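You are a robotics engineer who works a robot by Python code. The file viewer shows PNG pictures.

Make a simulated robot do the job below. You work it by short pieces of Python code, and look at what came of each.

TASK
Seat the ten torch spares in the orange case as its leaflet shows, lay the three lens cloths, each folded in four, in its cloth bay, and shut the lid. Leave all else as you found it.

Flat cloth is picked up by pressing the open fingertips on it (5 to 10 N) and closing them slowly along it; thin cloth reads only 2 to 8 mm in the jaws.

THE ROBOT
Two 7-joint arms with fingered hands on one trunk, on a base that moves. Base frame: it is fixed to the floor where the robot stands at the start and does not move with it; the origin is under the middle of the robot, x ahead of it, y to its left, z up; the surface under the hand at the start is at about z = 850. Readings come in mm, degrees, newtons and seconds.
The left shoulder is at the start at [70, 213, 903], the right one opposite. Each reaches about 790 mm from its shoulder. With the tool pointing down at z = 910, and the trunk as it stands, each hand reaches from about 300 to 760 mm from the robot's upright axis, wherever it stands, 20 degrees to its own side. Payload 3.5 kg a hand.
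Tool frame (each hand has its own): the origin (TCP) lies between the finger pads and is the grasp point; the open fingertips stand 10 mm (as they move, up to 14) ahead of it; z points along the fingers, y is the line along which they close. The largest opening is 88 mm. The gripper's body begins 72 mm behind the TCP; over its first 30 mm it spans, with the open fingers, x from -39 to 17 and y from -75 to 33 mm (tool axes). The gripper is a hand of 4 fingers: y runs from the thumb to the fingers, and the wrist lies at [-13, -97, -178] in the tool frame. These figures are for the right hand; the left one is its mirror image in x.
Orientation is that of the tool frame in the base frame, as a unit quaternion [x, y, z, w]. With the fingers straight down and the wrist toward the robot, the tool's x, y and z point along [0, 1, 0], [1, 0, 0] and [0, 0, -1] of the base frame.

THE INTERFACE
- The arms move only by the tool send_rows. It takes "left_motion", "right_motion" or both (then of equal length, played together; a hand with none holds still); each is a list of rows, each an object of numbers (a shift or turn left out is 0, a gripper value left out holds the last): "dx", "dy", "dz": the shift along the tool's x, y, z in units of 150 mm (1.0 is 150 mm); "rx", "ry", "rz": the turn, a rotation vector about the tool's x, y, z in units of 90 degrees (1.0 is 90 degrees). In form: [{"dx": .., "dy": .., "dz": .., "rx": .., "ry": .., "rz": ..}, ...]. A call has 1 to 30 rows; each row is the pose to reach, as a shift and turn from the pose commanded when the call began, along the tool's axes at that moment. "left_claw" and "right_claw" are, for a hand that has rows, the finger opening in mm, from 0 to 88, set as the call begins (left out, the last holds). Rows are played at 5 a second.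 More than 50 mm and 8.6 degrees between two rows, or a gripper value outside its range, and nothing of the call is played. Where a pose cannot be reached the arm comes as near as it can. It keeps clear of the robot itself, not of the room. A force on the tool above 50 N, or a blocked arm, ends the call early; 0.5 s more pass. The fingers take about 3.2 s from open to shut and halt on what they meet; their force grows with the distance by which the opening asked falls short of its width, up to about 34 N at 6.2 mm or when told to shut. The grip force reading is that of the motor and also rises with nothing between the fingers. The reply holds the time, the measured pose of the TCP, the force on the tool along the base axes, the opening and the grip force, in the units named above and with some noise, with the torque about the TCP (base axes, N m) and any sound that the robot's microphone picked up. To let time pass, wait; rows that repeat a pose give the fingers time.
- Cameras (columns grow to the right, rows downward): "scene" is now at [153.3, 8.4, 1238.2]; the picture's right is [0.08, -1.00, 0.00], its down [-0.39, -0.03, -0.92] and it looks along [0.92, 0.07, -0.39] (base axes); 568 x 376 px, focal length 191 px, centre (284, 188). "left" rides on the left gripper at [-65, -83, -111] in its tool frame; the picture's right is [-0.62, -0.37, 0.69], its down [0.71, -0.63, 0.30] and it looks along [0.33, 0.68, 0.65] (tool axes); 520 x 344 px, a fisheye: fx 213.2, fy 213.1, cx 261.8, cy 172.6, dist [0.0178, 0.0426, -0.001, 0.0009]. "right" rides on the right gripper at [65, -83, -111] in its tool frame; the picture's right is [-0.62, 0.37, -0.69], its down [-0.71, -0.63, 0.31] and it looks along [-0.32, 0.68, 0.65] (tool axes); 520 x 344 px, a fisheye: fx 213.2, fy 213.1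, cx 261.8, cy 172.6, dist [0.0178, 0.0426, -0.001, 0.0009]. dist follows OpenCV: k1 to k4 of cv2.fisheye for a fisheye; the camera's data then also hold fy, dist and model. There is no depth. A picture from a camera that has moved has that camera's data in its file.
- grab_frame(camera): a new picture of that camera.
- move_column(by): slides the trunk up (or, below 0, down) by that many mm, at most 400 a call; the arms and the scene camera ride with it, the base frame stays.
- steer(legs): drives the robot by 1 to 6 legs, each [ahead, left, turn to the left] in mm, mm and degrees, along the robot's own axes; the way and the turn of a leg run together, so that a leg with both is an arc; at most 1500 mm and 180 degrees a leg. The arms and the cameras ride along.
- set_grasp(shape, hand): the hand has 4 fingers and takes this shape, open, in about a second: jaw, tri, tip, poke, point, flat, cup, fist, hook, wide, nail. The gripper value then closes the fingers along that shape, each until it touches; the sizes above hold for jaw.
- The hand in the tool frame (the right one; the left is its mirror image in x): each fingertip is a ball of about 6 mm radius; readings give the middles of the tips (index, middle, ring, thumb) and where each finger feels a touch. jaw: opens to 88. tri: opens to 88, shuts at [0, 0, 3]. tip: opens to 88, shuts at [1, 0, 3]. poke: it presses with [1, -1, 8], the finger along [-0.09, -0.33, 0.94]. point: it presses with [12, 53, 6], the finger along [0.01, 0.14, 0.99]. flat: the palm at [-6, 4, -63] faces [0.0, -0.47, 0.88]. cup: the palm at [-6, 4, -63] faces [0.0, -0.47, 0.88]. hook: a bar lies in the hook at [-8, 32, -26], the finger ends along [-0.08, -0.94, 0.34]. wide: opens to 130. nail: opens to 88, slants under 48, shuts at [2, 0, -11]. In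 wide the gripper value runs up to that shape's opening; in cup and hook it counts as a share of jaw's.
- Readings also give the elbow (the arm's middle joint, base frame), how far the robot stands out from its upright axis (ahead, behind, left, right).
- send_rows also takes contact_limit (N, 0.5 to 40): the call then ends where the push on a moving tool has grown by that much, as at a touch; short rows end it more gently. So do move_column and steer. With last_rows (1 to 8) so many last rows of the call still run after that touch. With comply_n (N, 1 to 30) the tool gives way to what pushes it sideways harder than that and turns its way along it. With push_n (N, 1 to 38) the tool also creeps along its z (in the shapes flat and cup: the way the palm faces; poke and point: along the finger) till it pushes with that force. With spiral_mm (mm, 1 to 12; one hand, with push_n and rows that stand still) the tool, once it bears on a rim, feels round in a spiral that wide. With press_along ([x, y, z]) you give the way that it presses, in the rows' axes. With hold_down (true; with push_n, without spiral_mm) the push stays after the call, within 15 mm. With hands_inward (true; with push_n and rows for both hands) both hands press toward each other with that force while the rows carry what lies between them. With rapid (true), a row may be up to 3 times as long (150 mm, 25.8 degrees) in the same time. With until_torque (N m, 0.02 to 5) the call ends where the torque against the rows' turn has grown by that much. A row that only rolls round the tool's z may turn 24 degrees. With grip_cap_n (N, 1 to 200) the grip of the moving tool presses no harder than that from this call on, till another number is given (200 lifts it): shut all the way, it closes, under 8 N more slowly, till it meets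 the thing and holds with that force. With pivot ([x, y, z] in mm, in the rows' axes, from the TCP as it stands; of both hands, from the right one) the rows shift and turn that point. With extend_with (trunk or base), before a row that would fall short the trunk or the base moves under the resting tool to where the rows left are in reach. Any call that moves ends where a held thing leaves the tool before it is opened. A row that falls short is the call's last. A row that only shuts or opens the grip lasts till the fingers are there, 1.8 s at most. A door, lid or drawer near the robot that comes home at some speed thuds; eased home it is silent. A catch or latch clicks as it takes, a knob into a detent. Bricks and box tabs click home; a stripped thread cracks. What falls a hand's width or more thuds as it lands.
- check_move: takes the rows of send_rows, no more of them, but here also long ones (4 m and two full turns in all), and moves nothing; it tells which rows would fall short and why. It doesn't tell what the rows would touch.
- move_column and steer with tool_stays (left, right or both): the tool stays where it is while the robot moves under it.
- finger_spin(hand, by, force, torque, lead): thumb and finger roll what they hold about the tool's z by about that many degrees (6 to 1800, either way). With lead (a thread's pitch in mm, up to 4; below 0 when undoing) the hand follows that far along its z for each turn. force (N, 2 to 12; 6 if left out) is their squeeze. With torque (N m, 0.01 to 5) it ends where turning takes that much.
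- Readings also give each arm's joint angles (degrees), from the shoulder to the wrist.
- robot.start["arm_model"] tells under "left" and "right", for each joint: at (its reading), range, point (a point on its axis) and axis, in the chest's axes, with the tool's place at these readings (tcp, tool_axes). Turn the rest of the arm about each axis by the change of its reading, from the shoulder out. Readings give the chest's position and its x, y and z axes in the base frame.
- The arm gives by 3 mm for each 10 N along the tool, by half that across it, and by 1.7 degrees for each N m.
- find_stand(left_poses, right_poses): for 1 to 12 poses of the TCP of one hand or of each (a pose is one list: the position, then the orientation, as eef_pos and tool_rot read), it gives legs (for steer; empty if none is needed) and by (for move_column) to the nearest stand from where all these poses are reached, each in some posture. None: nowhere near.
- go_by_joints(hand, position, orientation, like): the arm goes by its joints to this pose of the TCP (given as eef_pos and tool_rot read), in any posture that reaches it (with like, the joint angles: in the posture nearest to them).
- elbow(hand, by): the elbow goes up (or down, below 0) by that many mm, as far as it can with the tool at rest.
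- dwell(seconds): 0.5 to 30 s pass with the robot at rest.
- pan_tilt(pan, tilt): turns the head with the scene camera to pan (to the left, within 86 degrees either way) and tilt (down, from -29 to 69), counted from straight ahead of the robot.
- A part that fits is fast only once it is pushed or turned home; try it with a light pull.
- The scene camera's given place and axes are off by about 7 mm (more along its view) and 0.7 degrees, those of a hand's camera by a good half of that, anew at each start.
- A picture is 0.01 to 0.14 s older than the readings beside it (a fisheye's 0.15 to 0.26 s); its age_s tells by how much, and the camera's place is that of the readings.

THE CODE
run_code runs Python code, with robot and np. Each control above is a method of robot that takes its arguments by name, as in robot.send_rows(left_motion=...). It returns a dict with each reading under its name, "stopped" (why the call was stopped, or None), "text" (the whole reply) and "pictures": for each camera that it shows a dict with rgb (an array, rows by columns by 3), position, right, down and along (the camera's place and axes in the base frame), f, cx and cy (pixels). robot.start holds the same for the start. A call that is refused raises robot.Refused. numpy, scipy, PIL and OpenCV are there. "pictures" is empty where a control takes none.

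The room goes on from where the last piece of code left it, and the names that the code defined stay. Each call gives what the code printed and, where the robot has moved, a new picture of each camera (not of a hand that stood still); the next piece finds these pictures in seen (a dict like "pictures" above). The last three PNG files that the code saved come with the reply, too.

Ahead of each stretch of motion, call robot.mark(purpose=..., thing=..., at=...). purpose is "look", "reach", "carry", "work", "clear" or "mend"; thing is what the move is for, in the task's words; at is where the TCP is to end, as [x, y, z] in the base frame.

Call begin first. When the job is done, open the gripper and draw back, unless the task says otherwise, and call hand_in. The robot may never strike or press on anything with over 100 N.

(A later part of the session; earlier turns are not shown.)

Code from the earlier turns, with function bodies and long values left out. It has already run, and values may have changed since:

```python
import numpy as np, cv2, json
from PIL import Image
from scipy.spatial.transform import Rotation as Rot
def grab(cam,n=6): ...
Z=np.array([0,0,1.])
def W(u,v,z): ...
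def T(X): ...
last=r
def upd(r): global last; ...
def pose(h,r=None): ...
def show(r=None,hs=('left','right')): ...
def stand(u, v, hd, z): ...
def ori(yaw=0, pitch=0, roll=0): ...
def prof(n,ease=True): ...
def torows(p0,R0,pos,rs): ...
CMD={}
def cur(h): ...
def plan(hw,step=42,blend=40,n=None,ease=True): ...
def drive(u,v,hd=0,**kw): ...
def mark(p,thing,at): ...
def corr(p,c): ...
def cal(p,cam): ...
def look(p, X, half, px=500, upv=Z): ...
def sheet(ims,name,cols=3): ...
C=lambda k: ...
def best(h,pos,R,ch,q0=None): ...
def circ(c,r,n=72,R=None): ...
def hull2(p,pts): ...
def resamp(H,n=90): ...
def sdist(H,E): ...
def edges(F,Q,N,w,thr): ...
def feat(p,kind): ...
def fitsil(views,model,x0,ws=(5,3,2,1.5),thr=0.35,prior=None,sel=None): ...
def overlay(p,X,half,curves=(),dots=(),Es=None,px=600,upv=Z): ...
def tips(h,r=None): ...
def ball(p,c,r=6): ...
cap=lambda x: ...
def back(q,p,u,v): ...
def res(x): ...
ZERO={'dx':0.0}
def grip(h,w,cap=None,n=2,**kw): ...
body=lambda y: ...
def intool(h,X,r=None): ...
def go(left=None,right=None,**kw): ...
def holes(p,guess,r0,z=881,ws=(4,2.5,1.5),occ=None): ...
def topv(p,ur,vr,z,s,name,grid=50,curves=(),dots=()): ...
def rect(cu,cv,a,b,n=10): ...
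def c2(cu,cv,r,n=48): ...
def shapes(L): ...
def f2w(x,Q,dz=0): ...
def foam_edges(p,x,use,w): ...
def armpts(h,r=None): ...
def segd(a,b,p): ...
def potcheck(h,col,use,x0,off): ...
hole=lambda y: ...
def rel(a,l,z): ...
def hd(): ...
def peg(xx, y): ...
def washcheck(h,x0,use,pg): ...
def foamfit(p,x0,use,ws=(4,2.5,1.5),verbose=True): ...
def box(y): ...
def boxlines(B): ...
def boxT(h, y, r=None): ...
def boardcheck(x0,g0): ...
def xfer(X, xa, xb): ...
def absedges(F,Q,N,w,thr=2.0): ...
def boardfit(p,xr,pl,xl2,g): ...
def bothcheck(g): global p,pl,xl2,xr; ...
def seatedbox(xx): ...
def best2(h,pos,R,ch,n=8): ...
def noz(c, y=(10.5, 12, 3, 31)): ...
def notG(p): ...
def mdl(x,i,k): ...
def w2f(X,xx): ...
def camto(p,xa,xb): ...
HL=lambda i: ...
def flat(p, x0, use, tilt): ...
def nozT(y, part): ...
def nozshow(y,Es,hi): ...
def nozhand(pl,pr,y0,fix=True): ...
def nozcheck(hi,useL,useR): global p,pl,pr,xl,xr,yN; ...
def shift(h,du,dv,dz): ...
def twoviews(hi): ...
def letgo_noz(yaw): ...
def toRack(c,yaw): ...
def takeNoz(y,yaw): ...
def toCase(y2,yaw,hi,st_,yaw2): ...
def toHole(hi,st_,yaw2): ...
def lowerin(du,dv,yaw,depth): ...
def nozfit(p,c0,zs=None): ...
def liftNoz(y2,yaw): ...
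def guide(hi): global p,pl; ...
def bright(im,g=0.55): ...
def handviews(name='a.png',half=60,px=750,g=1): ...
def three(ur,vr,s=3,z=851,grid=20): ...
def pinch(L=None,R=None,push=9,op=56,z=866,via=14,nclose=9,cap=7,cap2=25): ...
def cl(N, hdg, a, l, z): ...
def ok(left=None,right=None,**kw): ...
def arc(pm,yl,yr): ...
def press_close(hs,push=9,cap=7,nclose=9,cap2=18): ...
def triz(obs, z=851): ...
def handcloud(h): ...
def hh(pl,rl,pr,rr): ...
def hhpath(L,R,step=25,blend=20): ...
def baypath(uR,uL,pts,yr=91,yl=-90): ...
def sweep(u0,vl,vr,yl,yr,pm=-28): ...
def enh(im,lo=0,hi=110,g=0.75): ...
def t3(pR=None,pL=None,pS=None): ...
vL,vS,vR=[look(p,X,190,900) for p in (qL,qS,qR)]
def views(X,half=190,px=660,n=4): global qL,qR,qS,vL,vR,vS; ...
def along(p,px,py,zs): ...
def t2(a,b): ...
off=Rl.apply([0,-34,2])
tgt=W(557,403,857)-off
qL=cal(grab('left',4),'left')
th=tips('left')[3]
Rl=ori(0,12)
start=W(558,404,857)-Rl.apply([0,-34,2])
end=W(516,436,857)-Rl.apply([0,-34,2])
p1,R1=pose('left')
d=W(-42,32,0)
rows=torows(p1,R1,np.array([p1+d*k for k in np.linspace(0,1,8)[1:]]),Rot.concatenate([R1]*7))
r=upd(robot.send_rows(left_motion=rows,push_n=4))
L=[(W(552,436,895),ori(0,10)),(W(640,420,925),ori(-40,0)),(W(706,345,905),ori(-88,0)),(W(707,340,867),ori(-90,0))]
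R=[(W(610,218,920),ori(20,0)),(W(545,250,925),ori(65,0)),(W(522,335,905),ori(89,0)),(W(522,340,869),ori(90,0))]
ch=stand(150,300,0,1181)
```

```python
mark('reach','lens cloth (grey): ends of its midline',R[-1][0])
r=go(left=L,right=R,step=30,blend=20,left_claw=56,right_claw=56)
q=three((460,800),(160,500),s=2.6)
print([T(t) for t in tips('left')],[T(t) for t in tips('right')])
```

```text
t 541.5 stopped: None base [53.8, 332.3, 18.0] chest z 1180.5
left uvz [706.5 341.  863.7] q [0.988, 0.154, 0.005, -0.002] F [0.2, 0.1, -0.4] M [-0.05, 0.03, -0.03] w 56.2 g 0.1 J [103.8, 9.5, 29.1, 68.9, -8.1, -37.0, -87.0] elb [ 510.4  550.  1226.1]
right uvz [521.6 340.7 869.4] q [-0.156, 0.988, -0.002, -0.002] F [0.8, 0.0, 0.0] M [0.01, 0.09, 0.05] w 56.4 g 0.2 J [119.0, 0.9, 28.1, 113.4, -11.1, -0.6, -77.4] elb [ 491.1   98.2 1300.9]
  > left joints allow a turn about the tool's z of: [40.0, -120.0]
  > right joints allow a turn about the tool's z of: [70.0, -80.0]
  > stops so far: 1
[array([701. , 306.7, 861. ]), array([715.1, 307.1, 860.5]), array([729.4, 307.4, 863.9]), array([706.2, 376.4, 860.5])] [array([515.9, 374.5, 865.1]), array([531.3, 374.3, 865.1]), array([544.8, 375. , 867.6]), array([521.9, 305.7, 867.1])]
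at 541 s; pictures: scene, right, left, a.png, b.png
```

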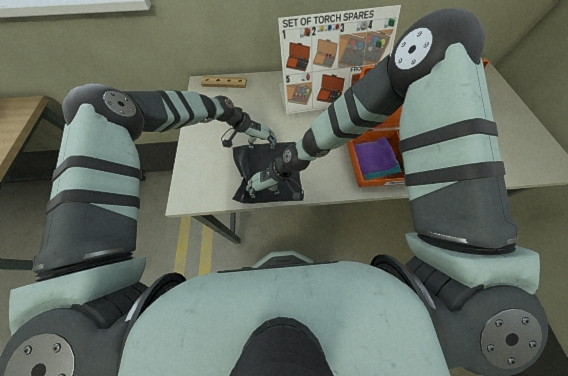

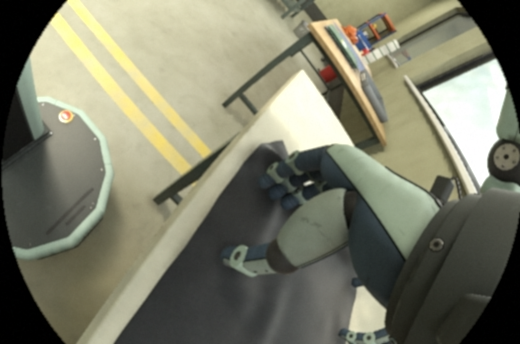

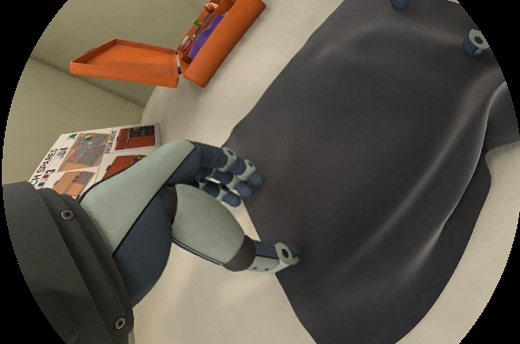

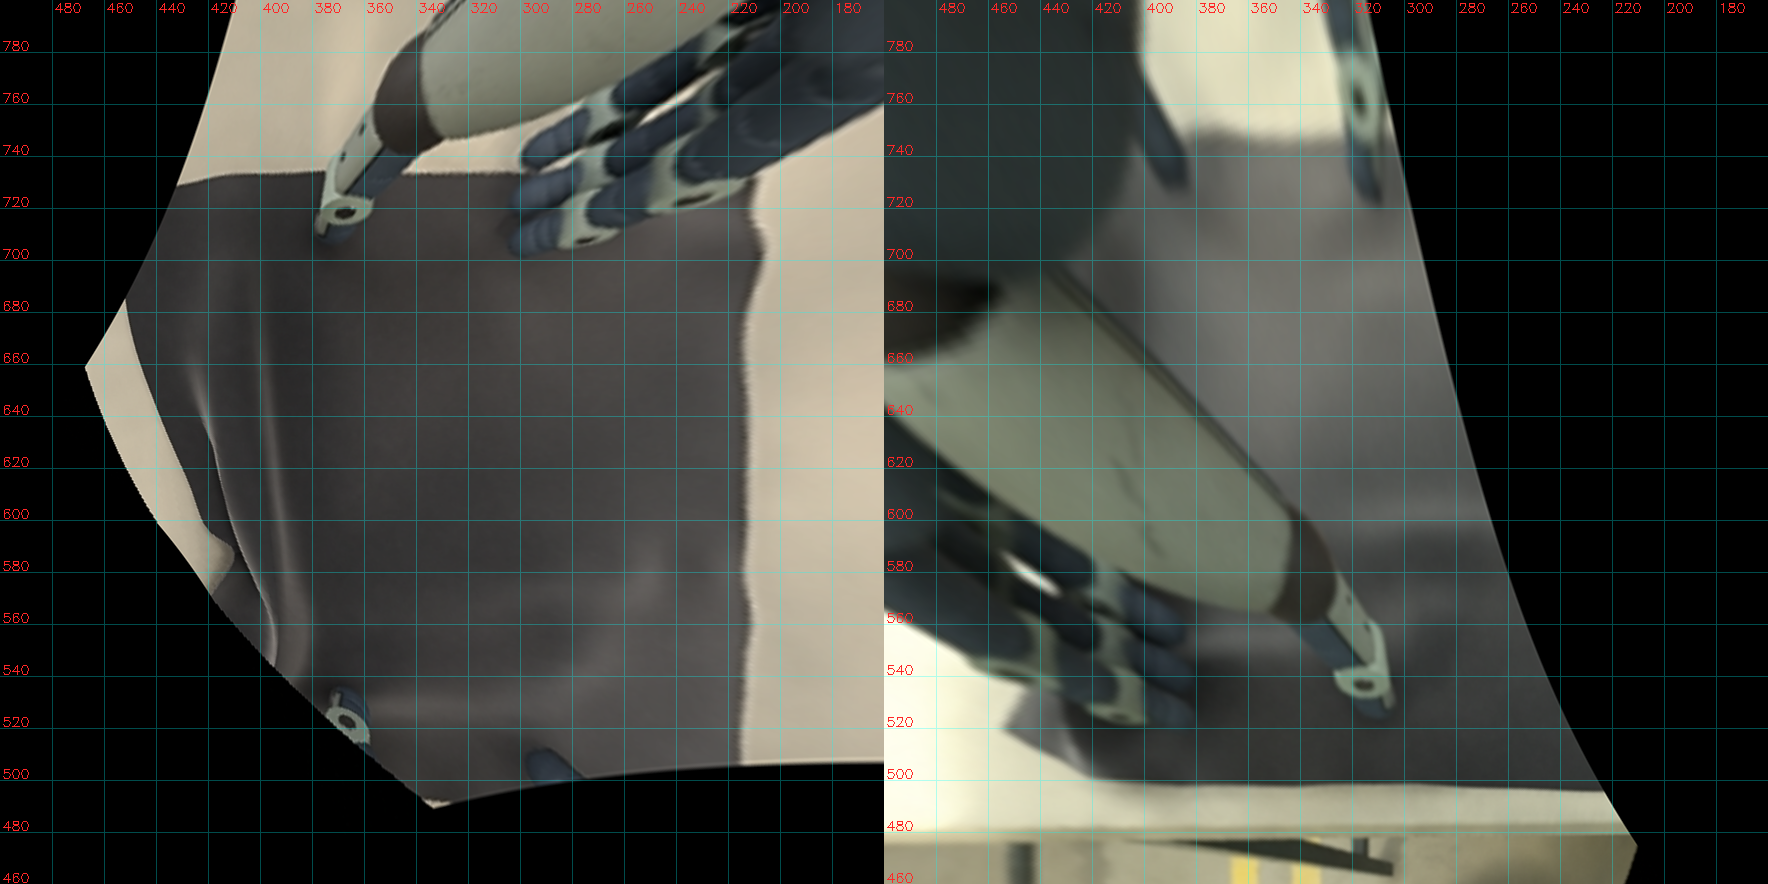

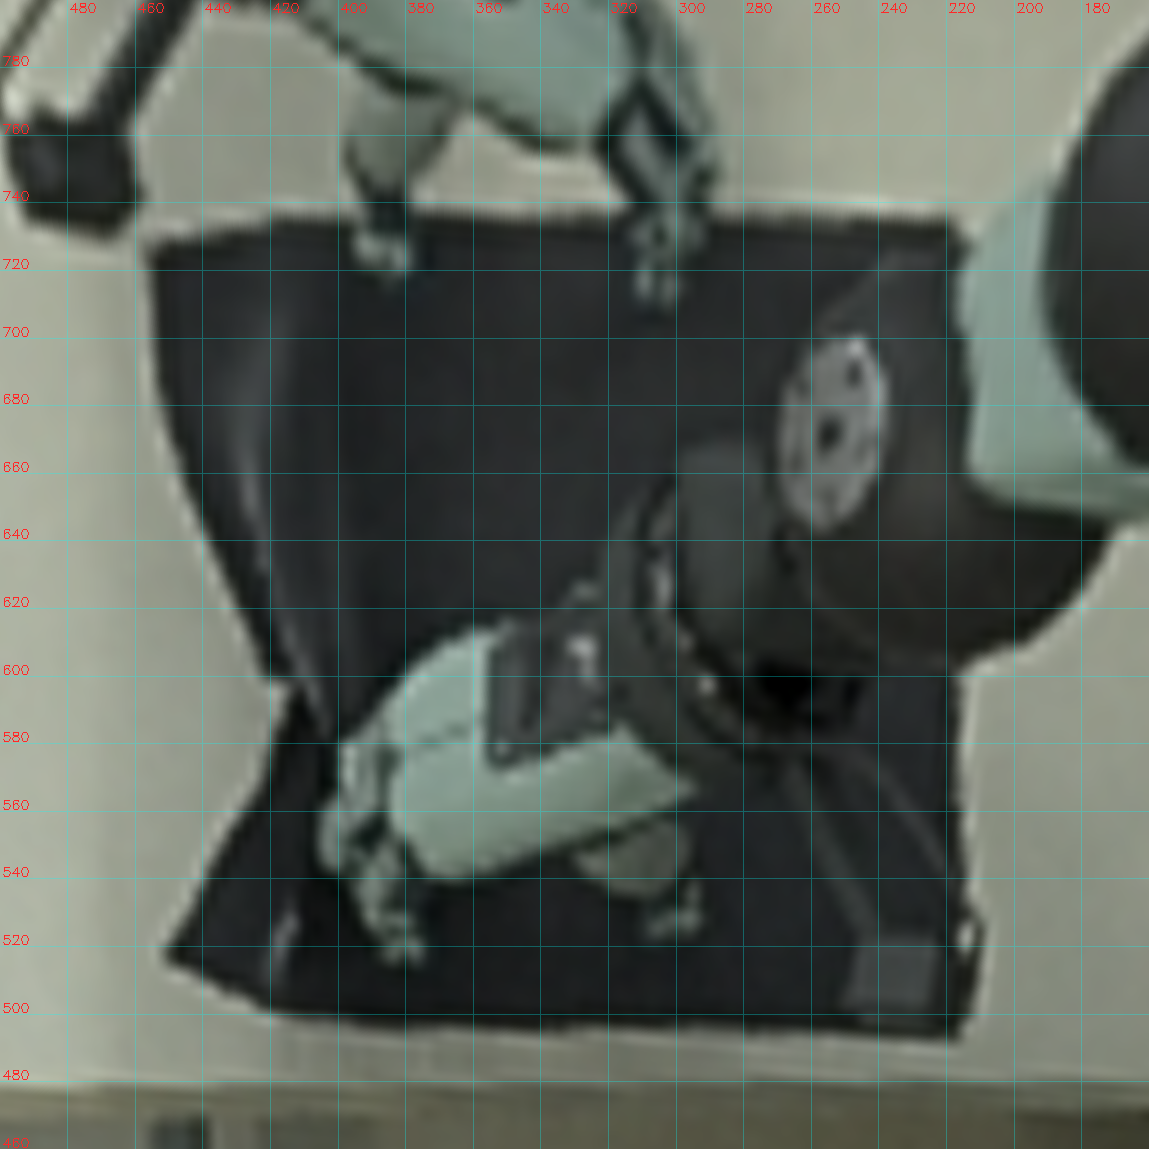

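```python
mark('work','lens cloth (grey): pinch midline',W(522,340,863))
press_close(['left','right'])
L=[(W(708,341,900),ori(-90))]; R=[(W(523,341,902),ori(90))]
mark('work','lens cloth (grey): first fold',R[-1][0])
r=go(left=L,right=R,step=8)
handviews('c.png',half=150,px=700,g=1.3)
```

```text
t 542.6 stopped: None base [53.8, 332.3, 18.0] chest z 1180.7
left uvz [706.6 340.  859.4] q [0.988, 0.154, 0.009, 0.001] F [-0.1, 0.5, 9.8] M [-0.05, -0.02, -0.02] w 55.9 g 0.1 J [102.6, 9.3, 29.1, 67.8, -8.7, -36.8, -87.2] elb [ 511.2  549.6 1219.9]
right uvz [521.9 341.6 861.1] q [-0.155, 0.988, 0.003, 0.002] F [0.5, 0.1, 9.7] M [-0.07, 0.02, 0.0] w 55.9 g 0.0 J [117.1, 0.7, 27.6, 112.3, -11.8, 0.3, -78.4] elb [ 494.7   99.3 1293. ]
  > left joints allow a turn about the tool's z of: [40.0, -120.0]
  > right joints allow a turn about the tool's z of: [70.0, -80.0]
  > stops so far: 1
[[[-5.6, 34.3, 2.6], [8.5, 33.6, 3.1], [22.9, 33.6, 0.0], [-0.4, -35.4, 3.3]], [[5.5, 33.9, 4.2], [-9.1, 32.8, 2.8], [-23.4, 34.3, 1.6], [-0.4, -35.7, 1.9]]]
t 548.0 stopped: None base [53.8, 332.3, 18.0] chest z 1180.4
left uvz [706.5 340.1 860.2] q [0.989, 0.15, 0.006, -0.001] F [-1.7, 0.3, 9.5] M [0.06, 0.02, -0.01] w 0.0 g 7.3 J [102.6, 8.9, 28.9, 67.1, -8.7, -37.9, -87.1] elb [ 511.7  547.5 1220.2]
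right uvz [521.9 342.2 862.1] q [-0.156, 0.988, 0.002, 0.002] F [1.2, 0.0, 7.9] M [-0.07, 0.02, 0.04] w 0.0 g 6.6 J [117.4, 0.6, 27.7, 112.4, -11.7, 0.2, -78.2] elb [ 494.6   99.2 1294. ]
  > left joints allow a turn about the tool's z of: [40.0, -120.0]
  > right joints allow a turn about the tool's z of: [70.0, -80.0]
  > stops so far: 1
t 548.9 stopped: None base [53.8, 332.3, 18.0] chest z 1180.4
left uvz [707.7 339.5 859.6] q [0.989, 0.15, 0.006, -0.001] F [-0.1, 0.6, 8.8] M [-0.01, 0.04, -0.01] w 0.0 g 17.9 J [102.6, 8.9, 29.0, 67.0, -8.7, -37.9, -87.1] elb [ 511.7  547.5 1220.2]
right uvz [523.  341.8 862.7] q [-0.156, 0.988, 0.002, 0.003] F [2.3, 0.1, 8.6] M [-0.01, 0.01, 0.03] w 0.0 g 18.2 J [117.5, 0.7, 27.7, 112.4, -11.7, 0.3, -78.2] elb [ 494.6   99.2 1294. ]
  > left joints allow a turn about the tool's z of: [40.0, -120.0]
  > right joints allow a turn about the tool's z of: [70.0, -80.0]
  > stops so far: 1
[[[-7.3, 3.2, 2.8], [10.0, -1.5, 2.0], [24.4, -2.0, 0.5], [-1.3, -6.3, 3.5]], [[5.7, -1.4, 1.7], [-8.8, 2.2, 4.1], [-23.2, -0.2, 0.7], [-1.4, -10.6, 3.4]]]
t 551.2 stopped: None base [53.8, 332.3, 18.0] chest z 1180.4
left uvz [706.6 342.2 895.2] q [0.988, 0.154, -0.002, -0.001] F [-1.0, -0.7, -0.4] M [0.0, 0.02, -0.01] w 0.0 g 18.2 J [108.2, 10.1, 29.2, 71.0, -7.8, -39.4, -84.7] elb [ 506.2  553.3 1248. ]
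right uvz [522.  340.6 897.2] q [-0.153, 0.988, -0.001, -0.002] F [1.7, 0.5, 0.1] M [0.01, 0.05, 0.04] w 0.0 g 18.0 J [124.0, 2.0, 29.3, 115.7, -10.6, -2.6, -74.7] elb [ 479.2   93.9 1325.1]
  > left joints allow a turn about the tool's z of: [50.0, -120.0]
  > right joints allow a turn about the tool's z of: [60.0, -80.0]
  > stops so far: 1
at 552 s; pictures: scene, right, left, c.png
```

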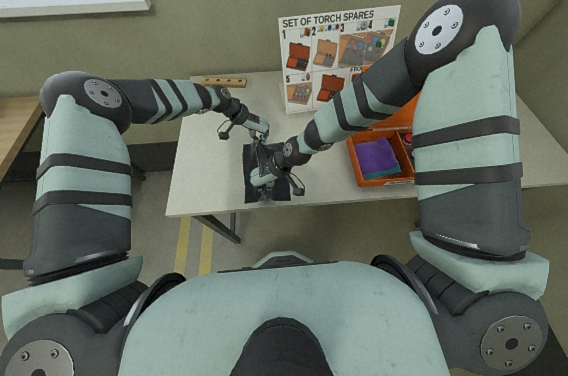

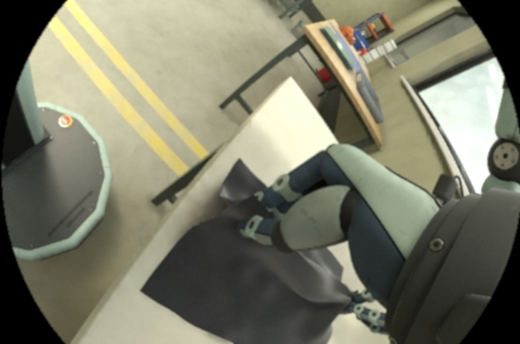

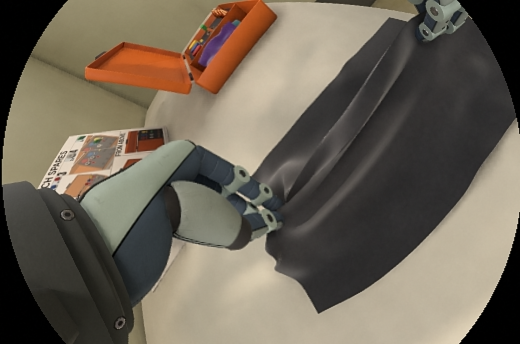

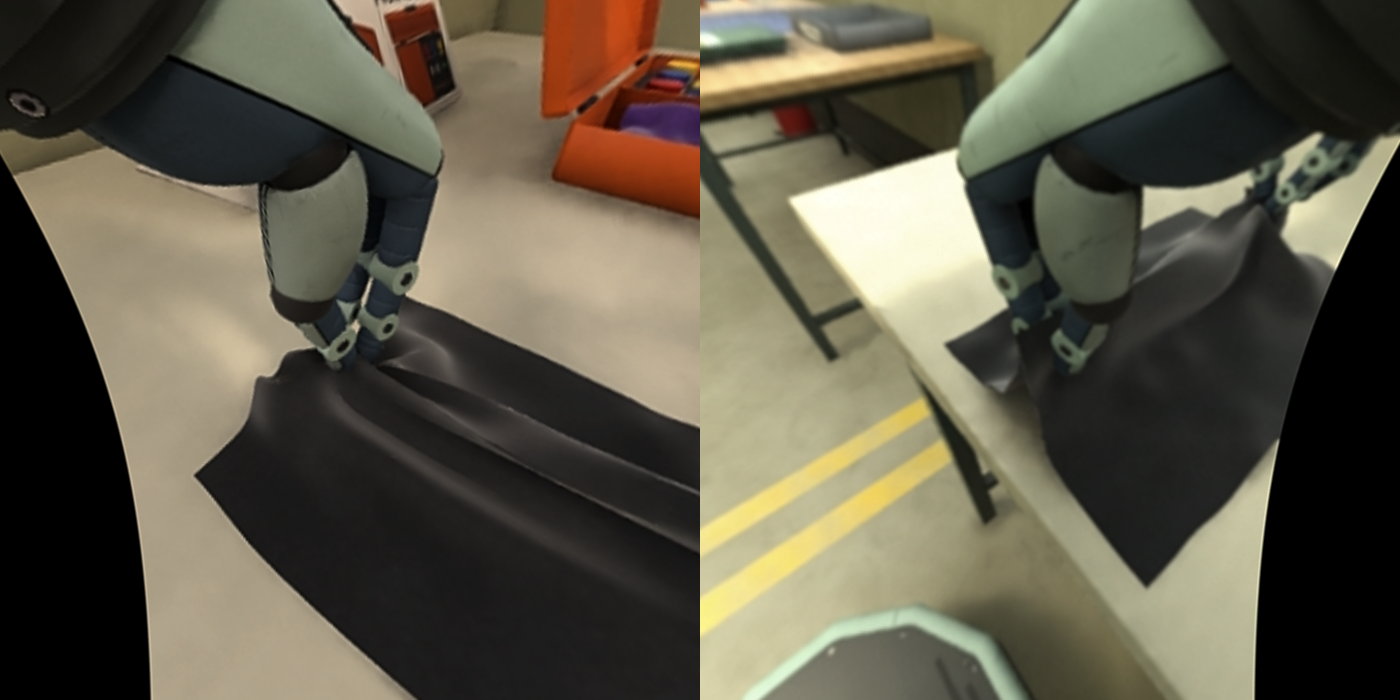

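```python
L=[(W(714,350,945),ori(-90)),(W(720,388,984),ori(-90))]; R=[(W(531,350,947),ori(90)),(W(537,388,986),ori(90))]
mark('work','lens cloth (grey): first fold',R[-1][0])
r=go(left=L,right=R,step=14,blend=25)
views(W(630,388,930),170,950,n=2)
Image.fromarray(enh(vL['rgb'],0,200)).save('a.png')
for pm in (26,20,14):
    pts=[(16,963,.45),(66,948,.7),(103,912,.92),(128,877,1)]
    a=dict(left=[(W(720,388-d,z-1),ori(-90,-pm*k)) for d,z,k in pts],right=[(W(537,388-d,z+1),ori(90,pm*k)) for d,z,k in pts])
    t=ok(**a,step=16,blend=20); print(pm,t)
    if 'every row' in t[0]: break
```

```text
t 554.6 stopped: None base [53.8, 332.3, 18.0] chest z 1180.4
left uvz [720.3 388.3 984. ] q [0.988, 0.154, -0.002, -0.002] F [-0.5, -0.1, 0.0] M [-0.01, 0.01, -0.01] w 0.0 g 17.9 J [118.8, 15.5, 27.8, 71.8, -8.2, -50.2, -82.9] elb [ 484.7  581.1 1297.1]
right uvz [537.  388.3 985.4] q [-0.153, 0.988, -0.002, -0.002] F [1.0, 0.1, -0.1] M [0.03, 0.04, 0.02] w 0.0 g 18.1 J [135.1, -0.3, 37.9, 110.4, -7.5, -14.1, -61.7] elb [ 445.2  108.8 1372.9]
  > left joints allow a turn about the tool's z of: [50.0, -110.0]
  > right joints allow a turn about the tool's z of: [60.0, -90.0]
  > stops so far: 1
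26 ['every row is in reach']
at 555 s; pictures: scene, right, left, b.png, a.png
```

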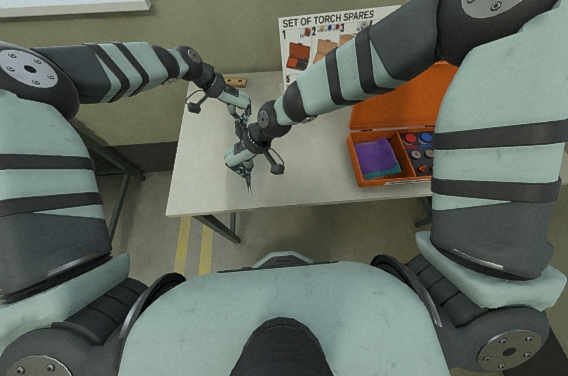

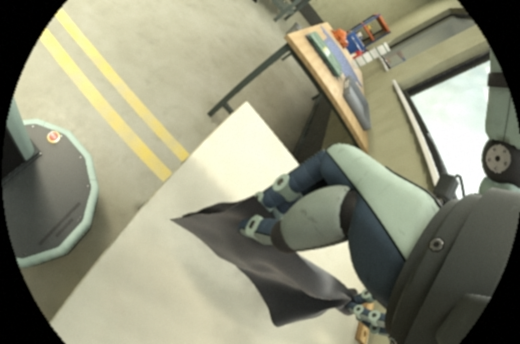

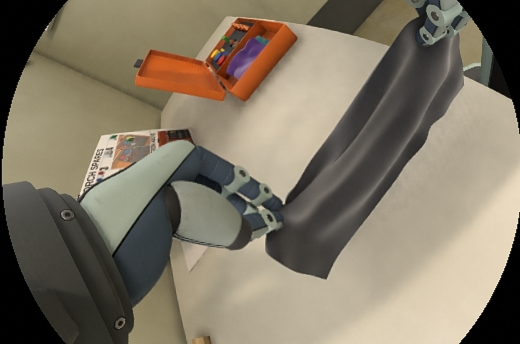

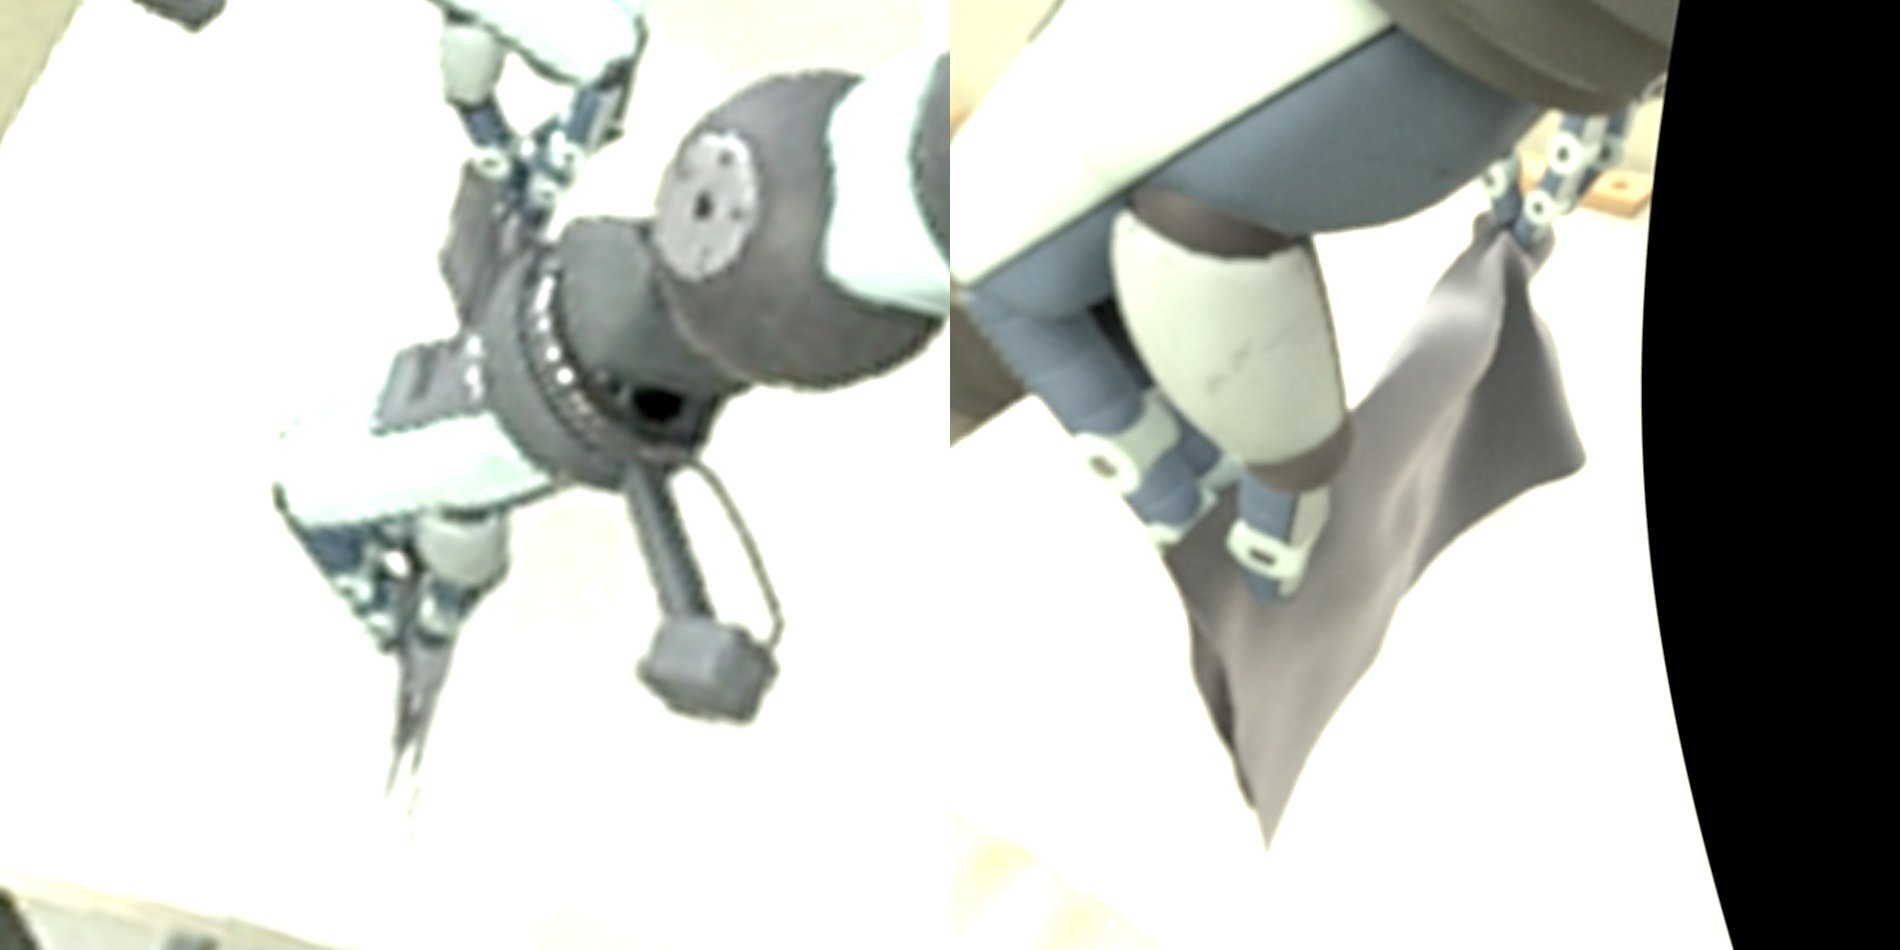

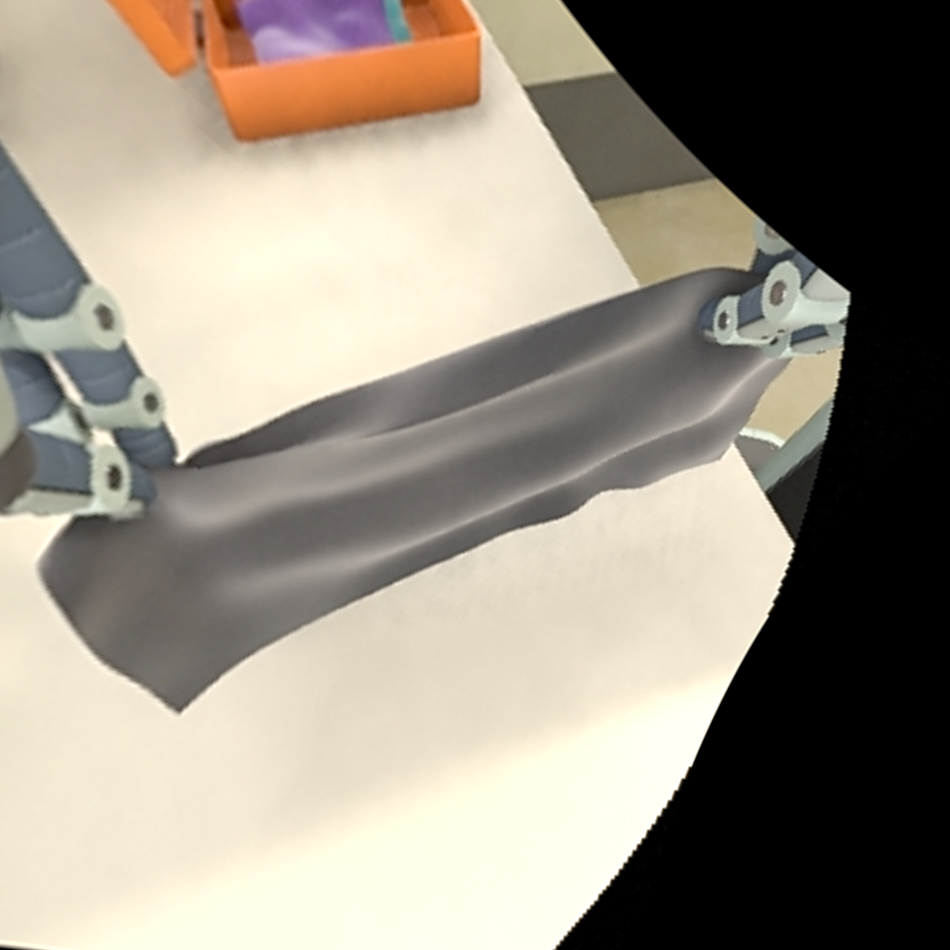

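```python
mark('work','lens cloth (grey): first fold',a['right'][-1][0])
r=go(**a,step=16,blend=20)
q=three((470,810),(180,440),s=2.8)
handviews('c.png',half=150,px=700,g=1.4)
```

```text
t 558.9 stopped: None base [53.8, 332.3, 18.0] chest z 1180.7
left uvz [720.3 259.3 876.4] q [0.963, 0.151, -0.033, -0.219] F [0.2, -1.0, 0.0] M [0.11, 0.06, -0.02] w 0.0 g 17.9 J [100.3, -21.3, 18.1, 40.2, 6.5, -54.5, -72.1] elb [ 492.   400.5 1201.8]
right uvz [537.9 260.5 878.3] q [-0.152, 0.962, 0.223, -0.033] F [0.7, 0.1, 0.1] M [-0.01, 0.04, 0.06] w 0.0 g 18.7 J [108.1, 28.7, 16.9, 111.6, -35.5, -16.3, -103.6] elb [ 479.1  -44.8 1236. ]
  > left joints allow a turn about the tool's z of: [0.0, -40.0]
  > right joints allow a turn about the tool's z of: [80.0, -110.0]
  > stops so far: 1
at 559 s; pictures: scene, right, left, a.png, b.png, c.png
```

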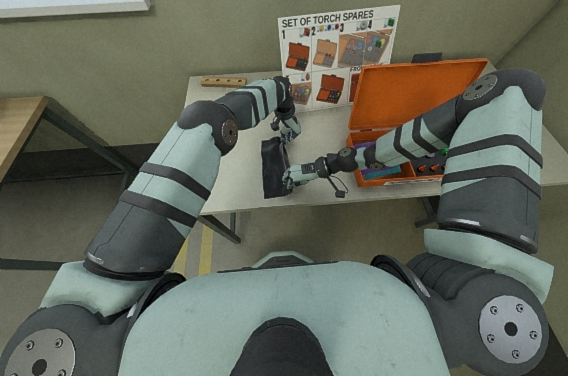

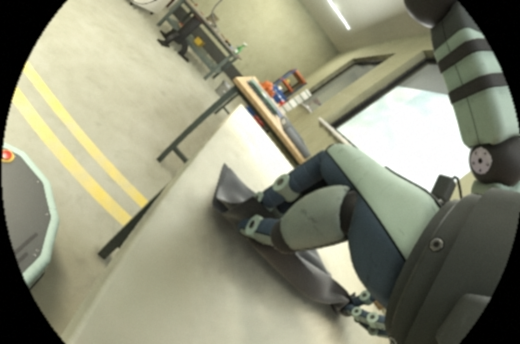

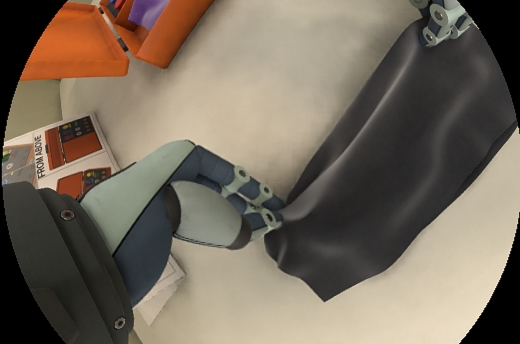

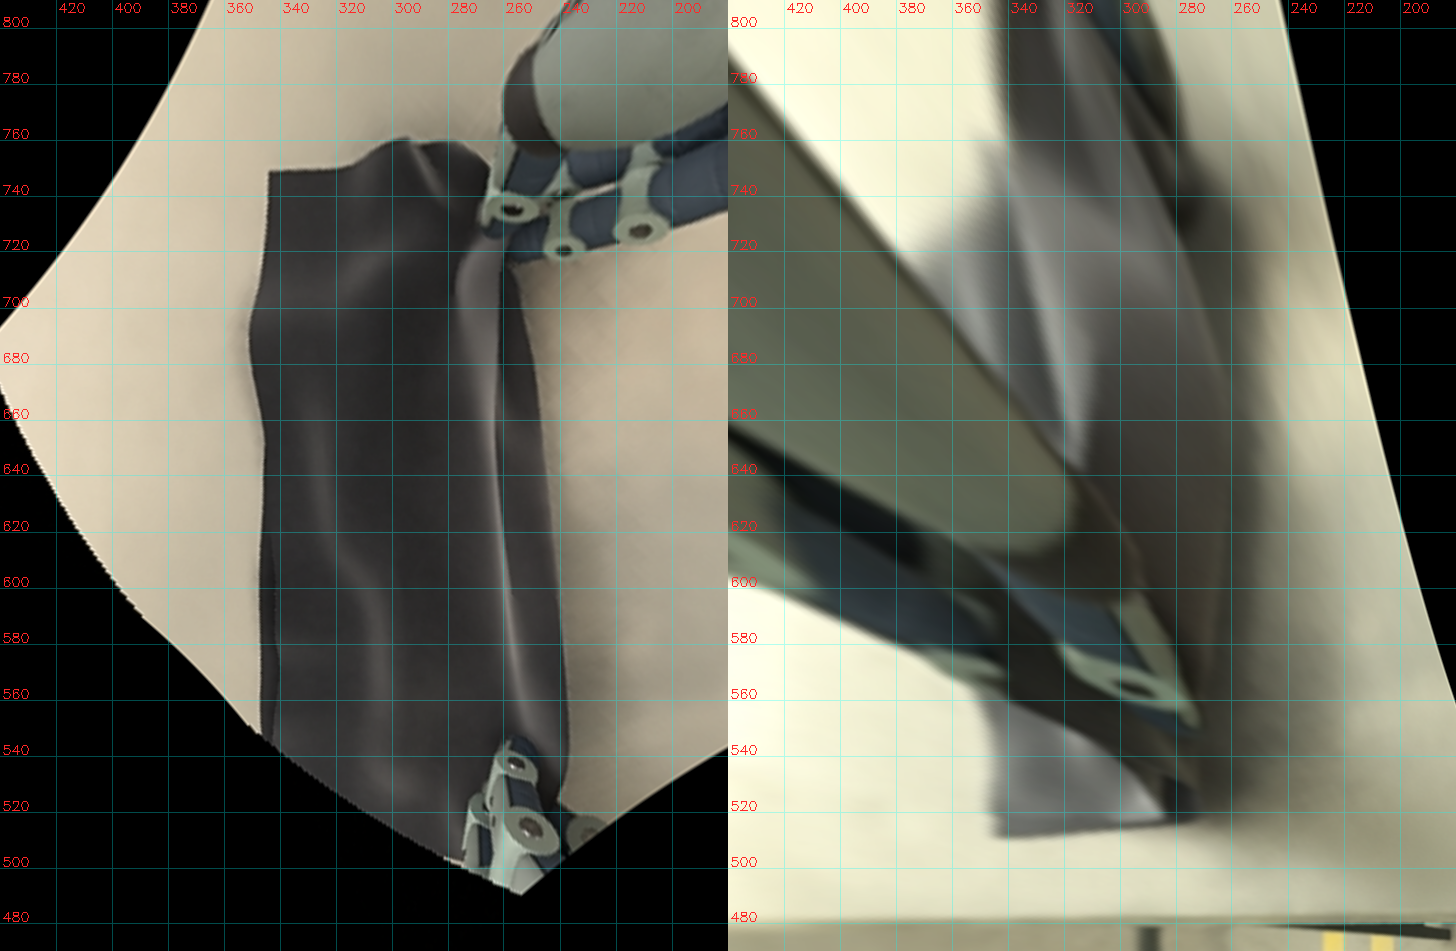

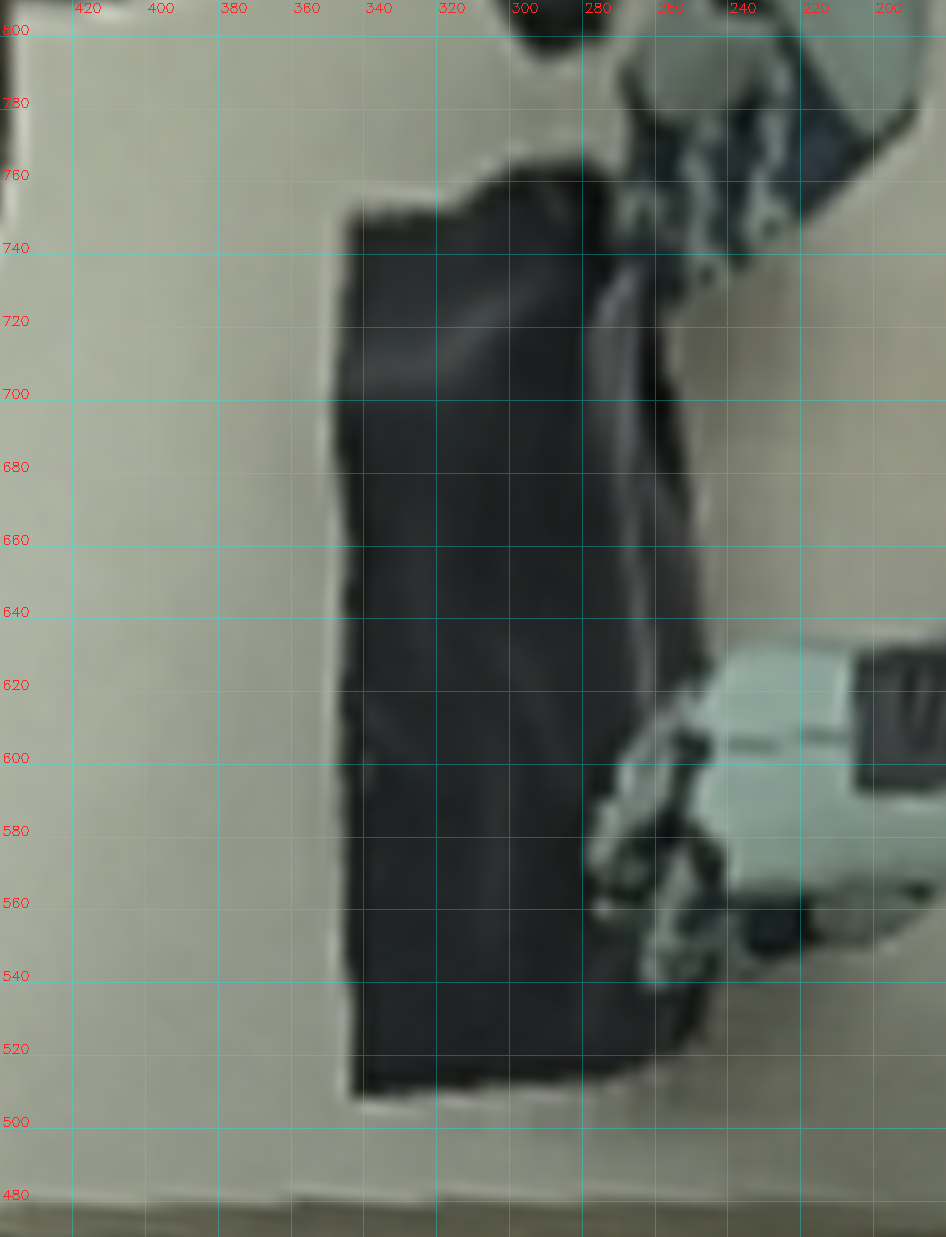

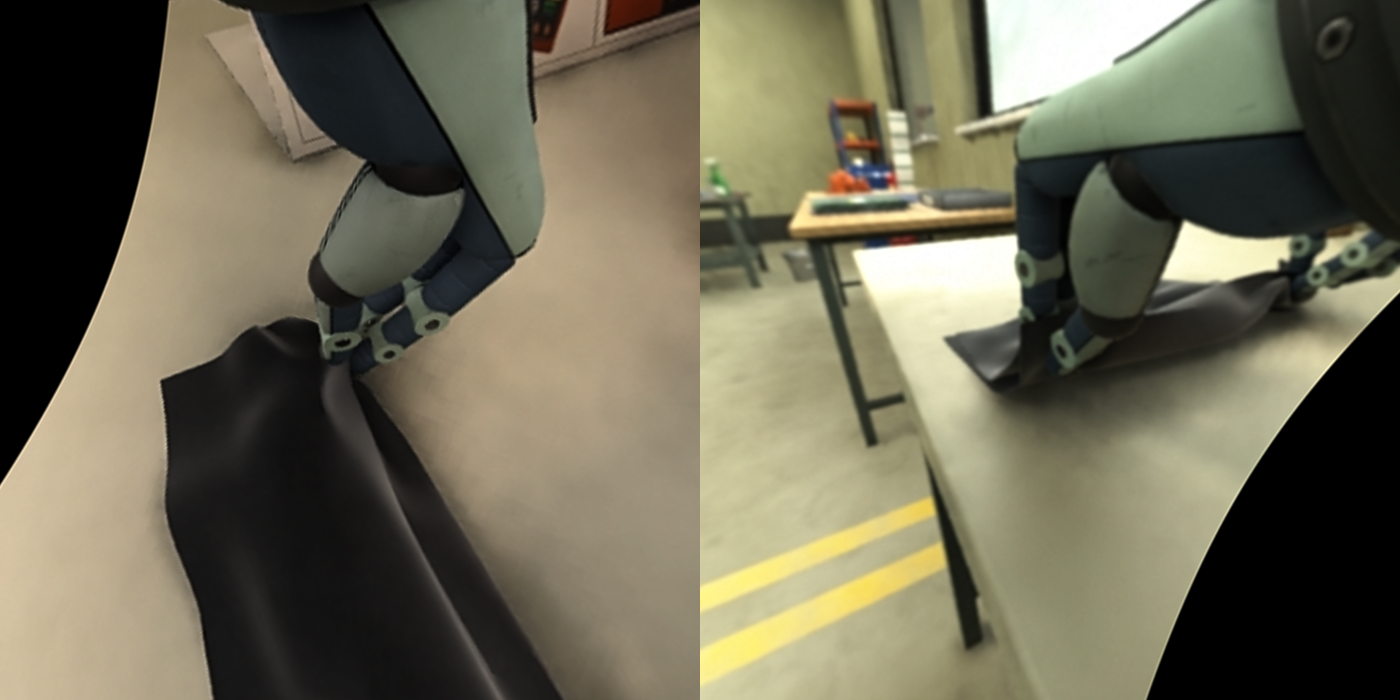

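```python
show(last,['left','right'])
```

```text
t 558.9 stopped: None base [53.8, 332.3, 18.0] chest z 1180.7
left uvz [720.3 259.3 876.4] q [0.963, 0.151, -0.033, -0.219] F [0.2, -1.0, 0.0] M [0.11, 0.06, -0.02] w 0.0 g 17.9 J [100.3, -21.3, 18.1, 40.2, 6.5, -54.5, -72.1] elb [ 492.   400.5 1201.8]
right uvz [537.9 260.5 878.3] q [-0.152, 0.962, 0.223, -0.033] F [0.7, 0.1, 0.1] M [-0.01, 0.04, 0.06] w 0.0 g 18.7 J [108.1, 28.7, 16.9, 111.6, -35.5, -16.3, -103.6] elb [ 479.1  -44.8 1236. ]
  > left joints allow a turn about the tool's z of: [0.0, -40.0]
  > right joints allow a turn about the tool's z of: [80.0, -110.0]
  > stops so far: 1
at 559 s; pictures: none, as the robot has not moved
```

```python
L1=[(W(720,250,877),ori(-90,-26))]; R1=[(W(538,251.5,879),ori(90,26))]
print(ok(L1,R1))
L2=L1+[(W(718,236,892),ori(-90,-22)),(W(712,234,922),ori(-90,-14))]; R2=R1+[(W(538,237,894),ori(90,22)),(W(540,235,924),ori(90,14))]
print(ok(L2,R2))
print(T(pose('left')[0]), pose('left')[1].as_matrix() if hasattr(pose('left')[1],'as_matrix') else pose('left')[1])
print(ori(-90,-26).as_matrix())
q=three((460,820),(140,420),s=2.4)
```

```text
['every row is in reach']
['every row is in reach']
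[720.3 259.3 876.4] [[ 0.9521827   0.27658774 -0.12979724]
 [ 0.3055183  -0.85836553  0.41214948]
 [ 0.00258201 -0.43209704 -0.90182342]]
[[ 9.52661481e-01  2.73263105e-01 -1.33279322e-01]
 [ 3.04033061e-01 -8.56246467e-01  4.17619306e-01]
 [ 1.38777878e-17 -4.38371147e-01 -8.98794046e-01]]
at 559 s; pictures: scene, a.png, b.png
```

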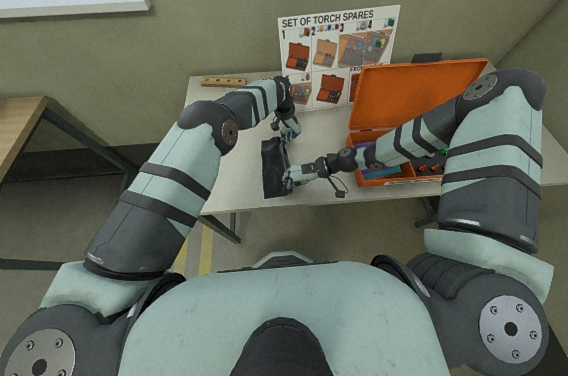

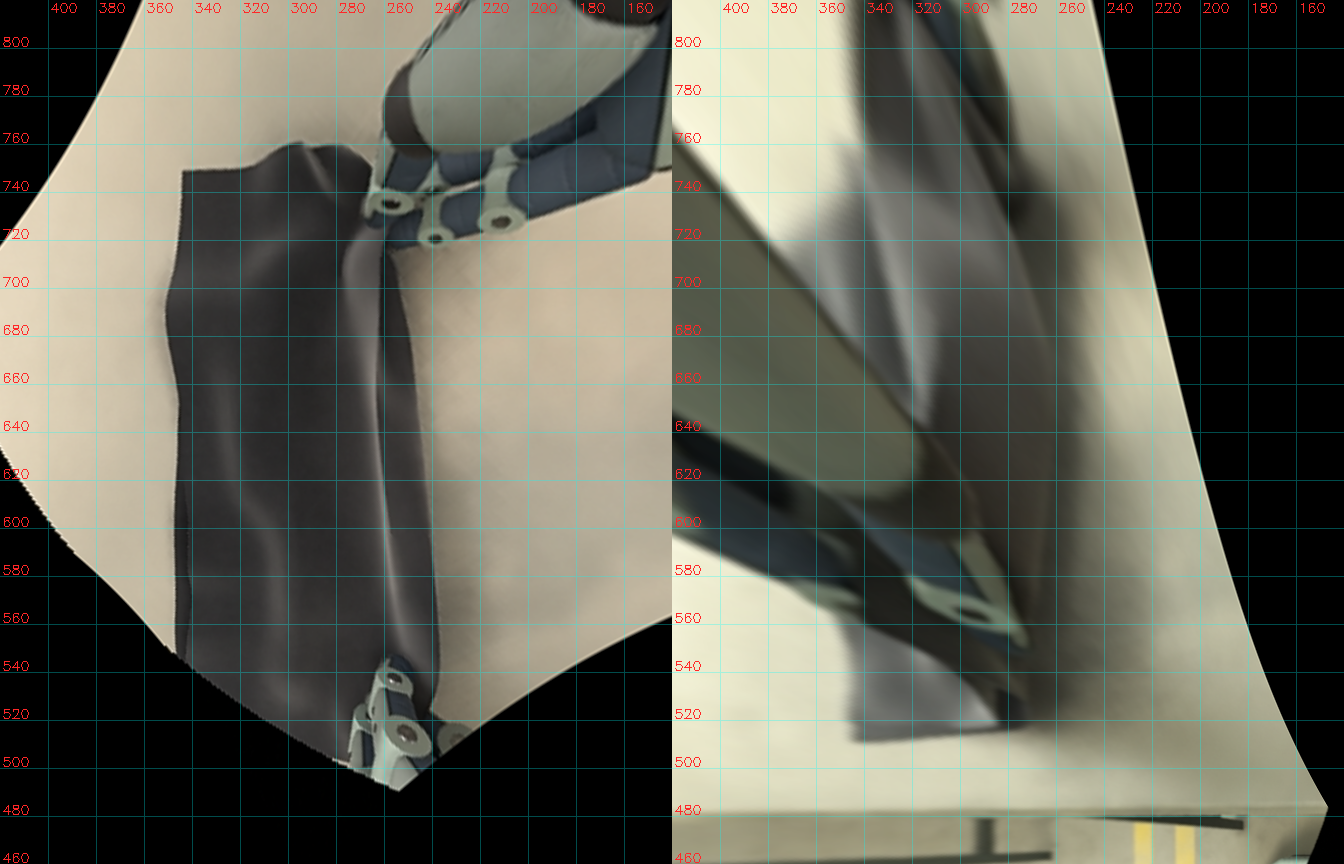

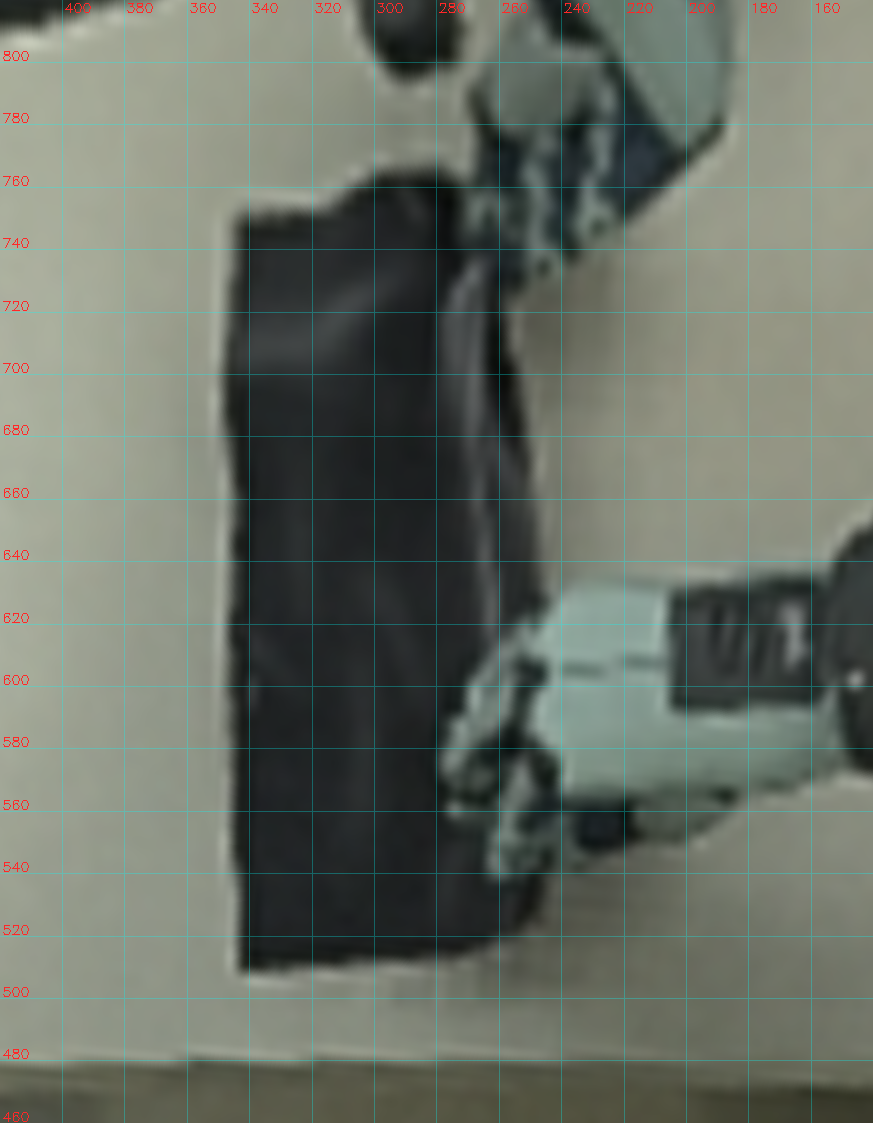

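```python
mark('clear','grey lens cloth',W(712,234,922))
r=go(L1,R1,n=5,ease=False,left_claw=36,right_claw=36)
r=go(L2[1:],R2[1:],step=18,blend=12)
q=three((460,820),(140,420),s=2.4)
```

```text
t 560.6 stopped: None base [53.8, 332.3, 18.0] chest z 1180.9
left uvz [720.5 249.8 877.4] q [0.962, 0.151, -0.034, -0.224] F [-0.1, -0.7, -0.1] M [0.1, 0.0, -0.01] w 36.5 g 0.1 J [98.3, -23.2, 16.9, 35.6, 7.0, -57.1, -71.4] elb [ 489.3  391.8 1191.8]
right uvz [537.5 250.3 878.6] q [-0.147, 0.963, 0.224, -0.032] F [0.5, 0.1, -0.2] M [0.0, 0.06, 0.08] w 35.8 g 0.1 J [108.3, 30.7, 16.7, 112.0, -34.7, -17.2, -104.6] elb [ 474.   -53.7 1236. ]
  > left joints allow a turn about the tool's z of: [0.0, -40.0]
  > right joints allow a turn about the tool's z of: [80.0, -110.0]
  > stops so far: 1
t 562.2 stopped: None base [53.8, 332.3, 18.0] chest z 1180.7
left uvz [712.  234.1 922.1] q [0.981, 0.152, -0.022, -0.12] F [0.2, -0.7, 0.1] M [0.11, 0.03, -0.02] w 36.5 g 0.1 J [108.2, -13.9, 28.2, 51.9, 1.4, -49.0, -70.7] elb [ 496.6  431.5 1245.1]
right uvz [540.1 235.5 924.1] q [-0.154, 0.98, 0.121, -0.021] F [0.5, 0.0, -0.1] M [0.01, 0.05, 0.05] w 36.0 g 0.0 J [125.7, 26.3, 14.0, 119.2, -24.4, -16.5, -95.9] elb [ 454.9  -34.9 1314.1]
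  > left joints allow a turn about the tool's z of: [20.0, -70.0]
  > right joints allow a turn about the tool's z of: [70.0, -110.0]
  > stops so far: 1
at 562 s; pictures: scene, right, left, a.png, b.png
```

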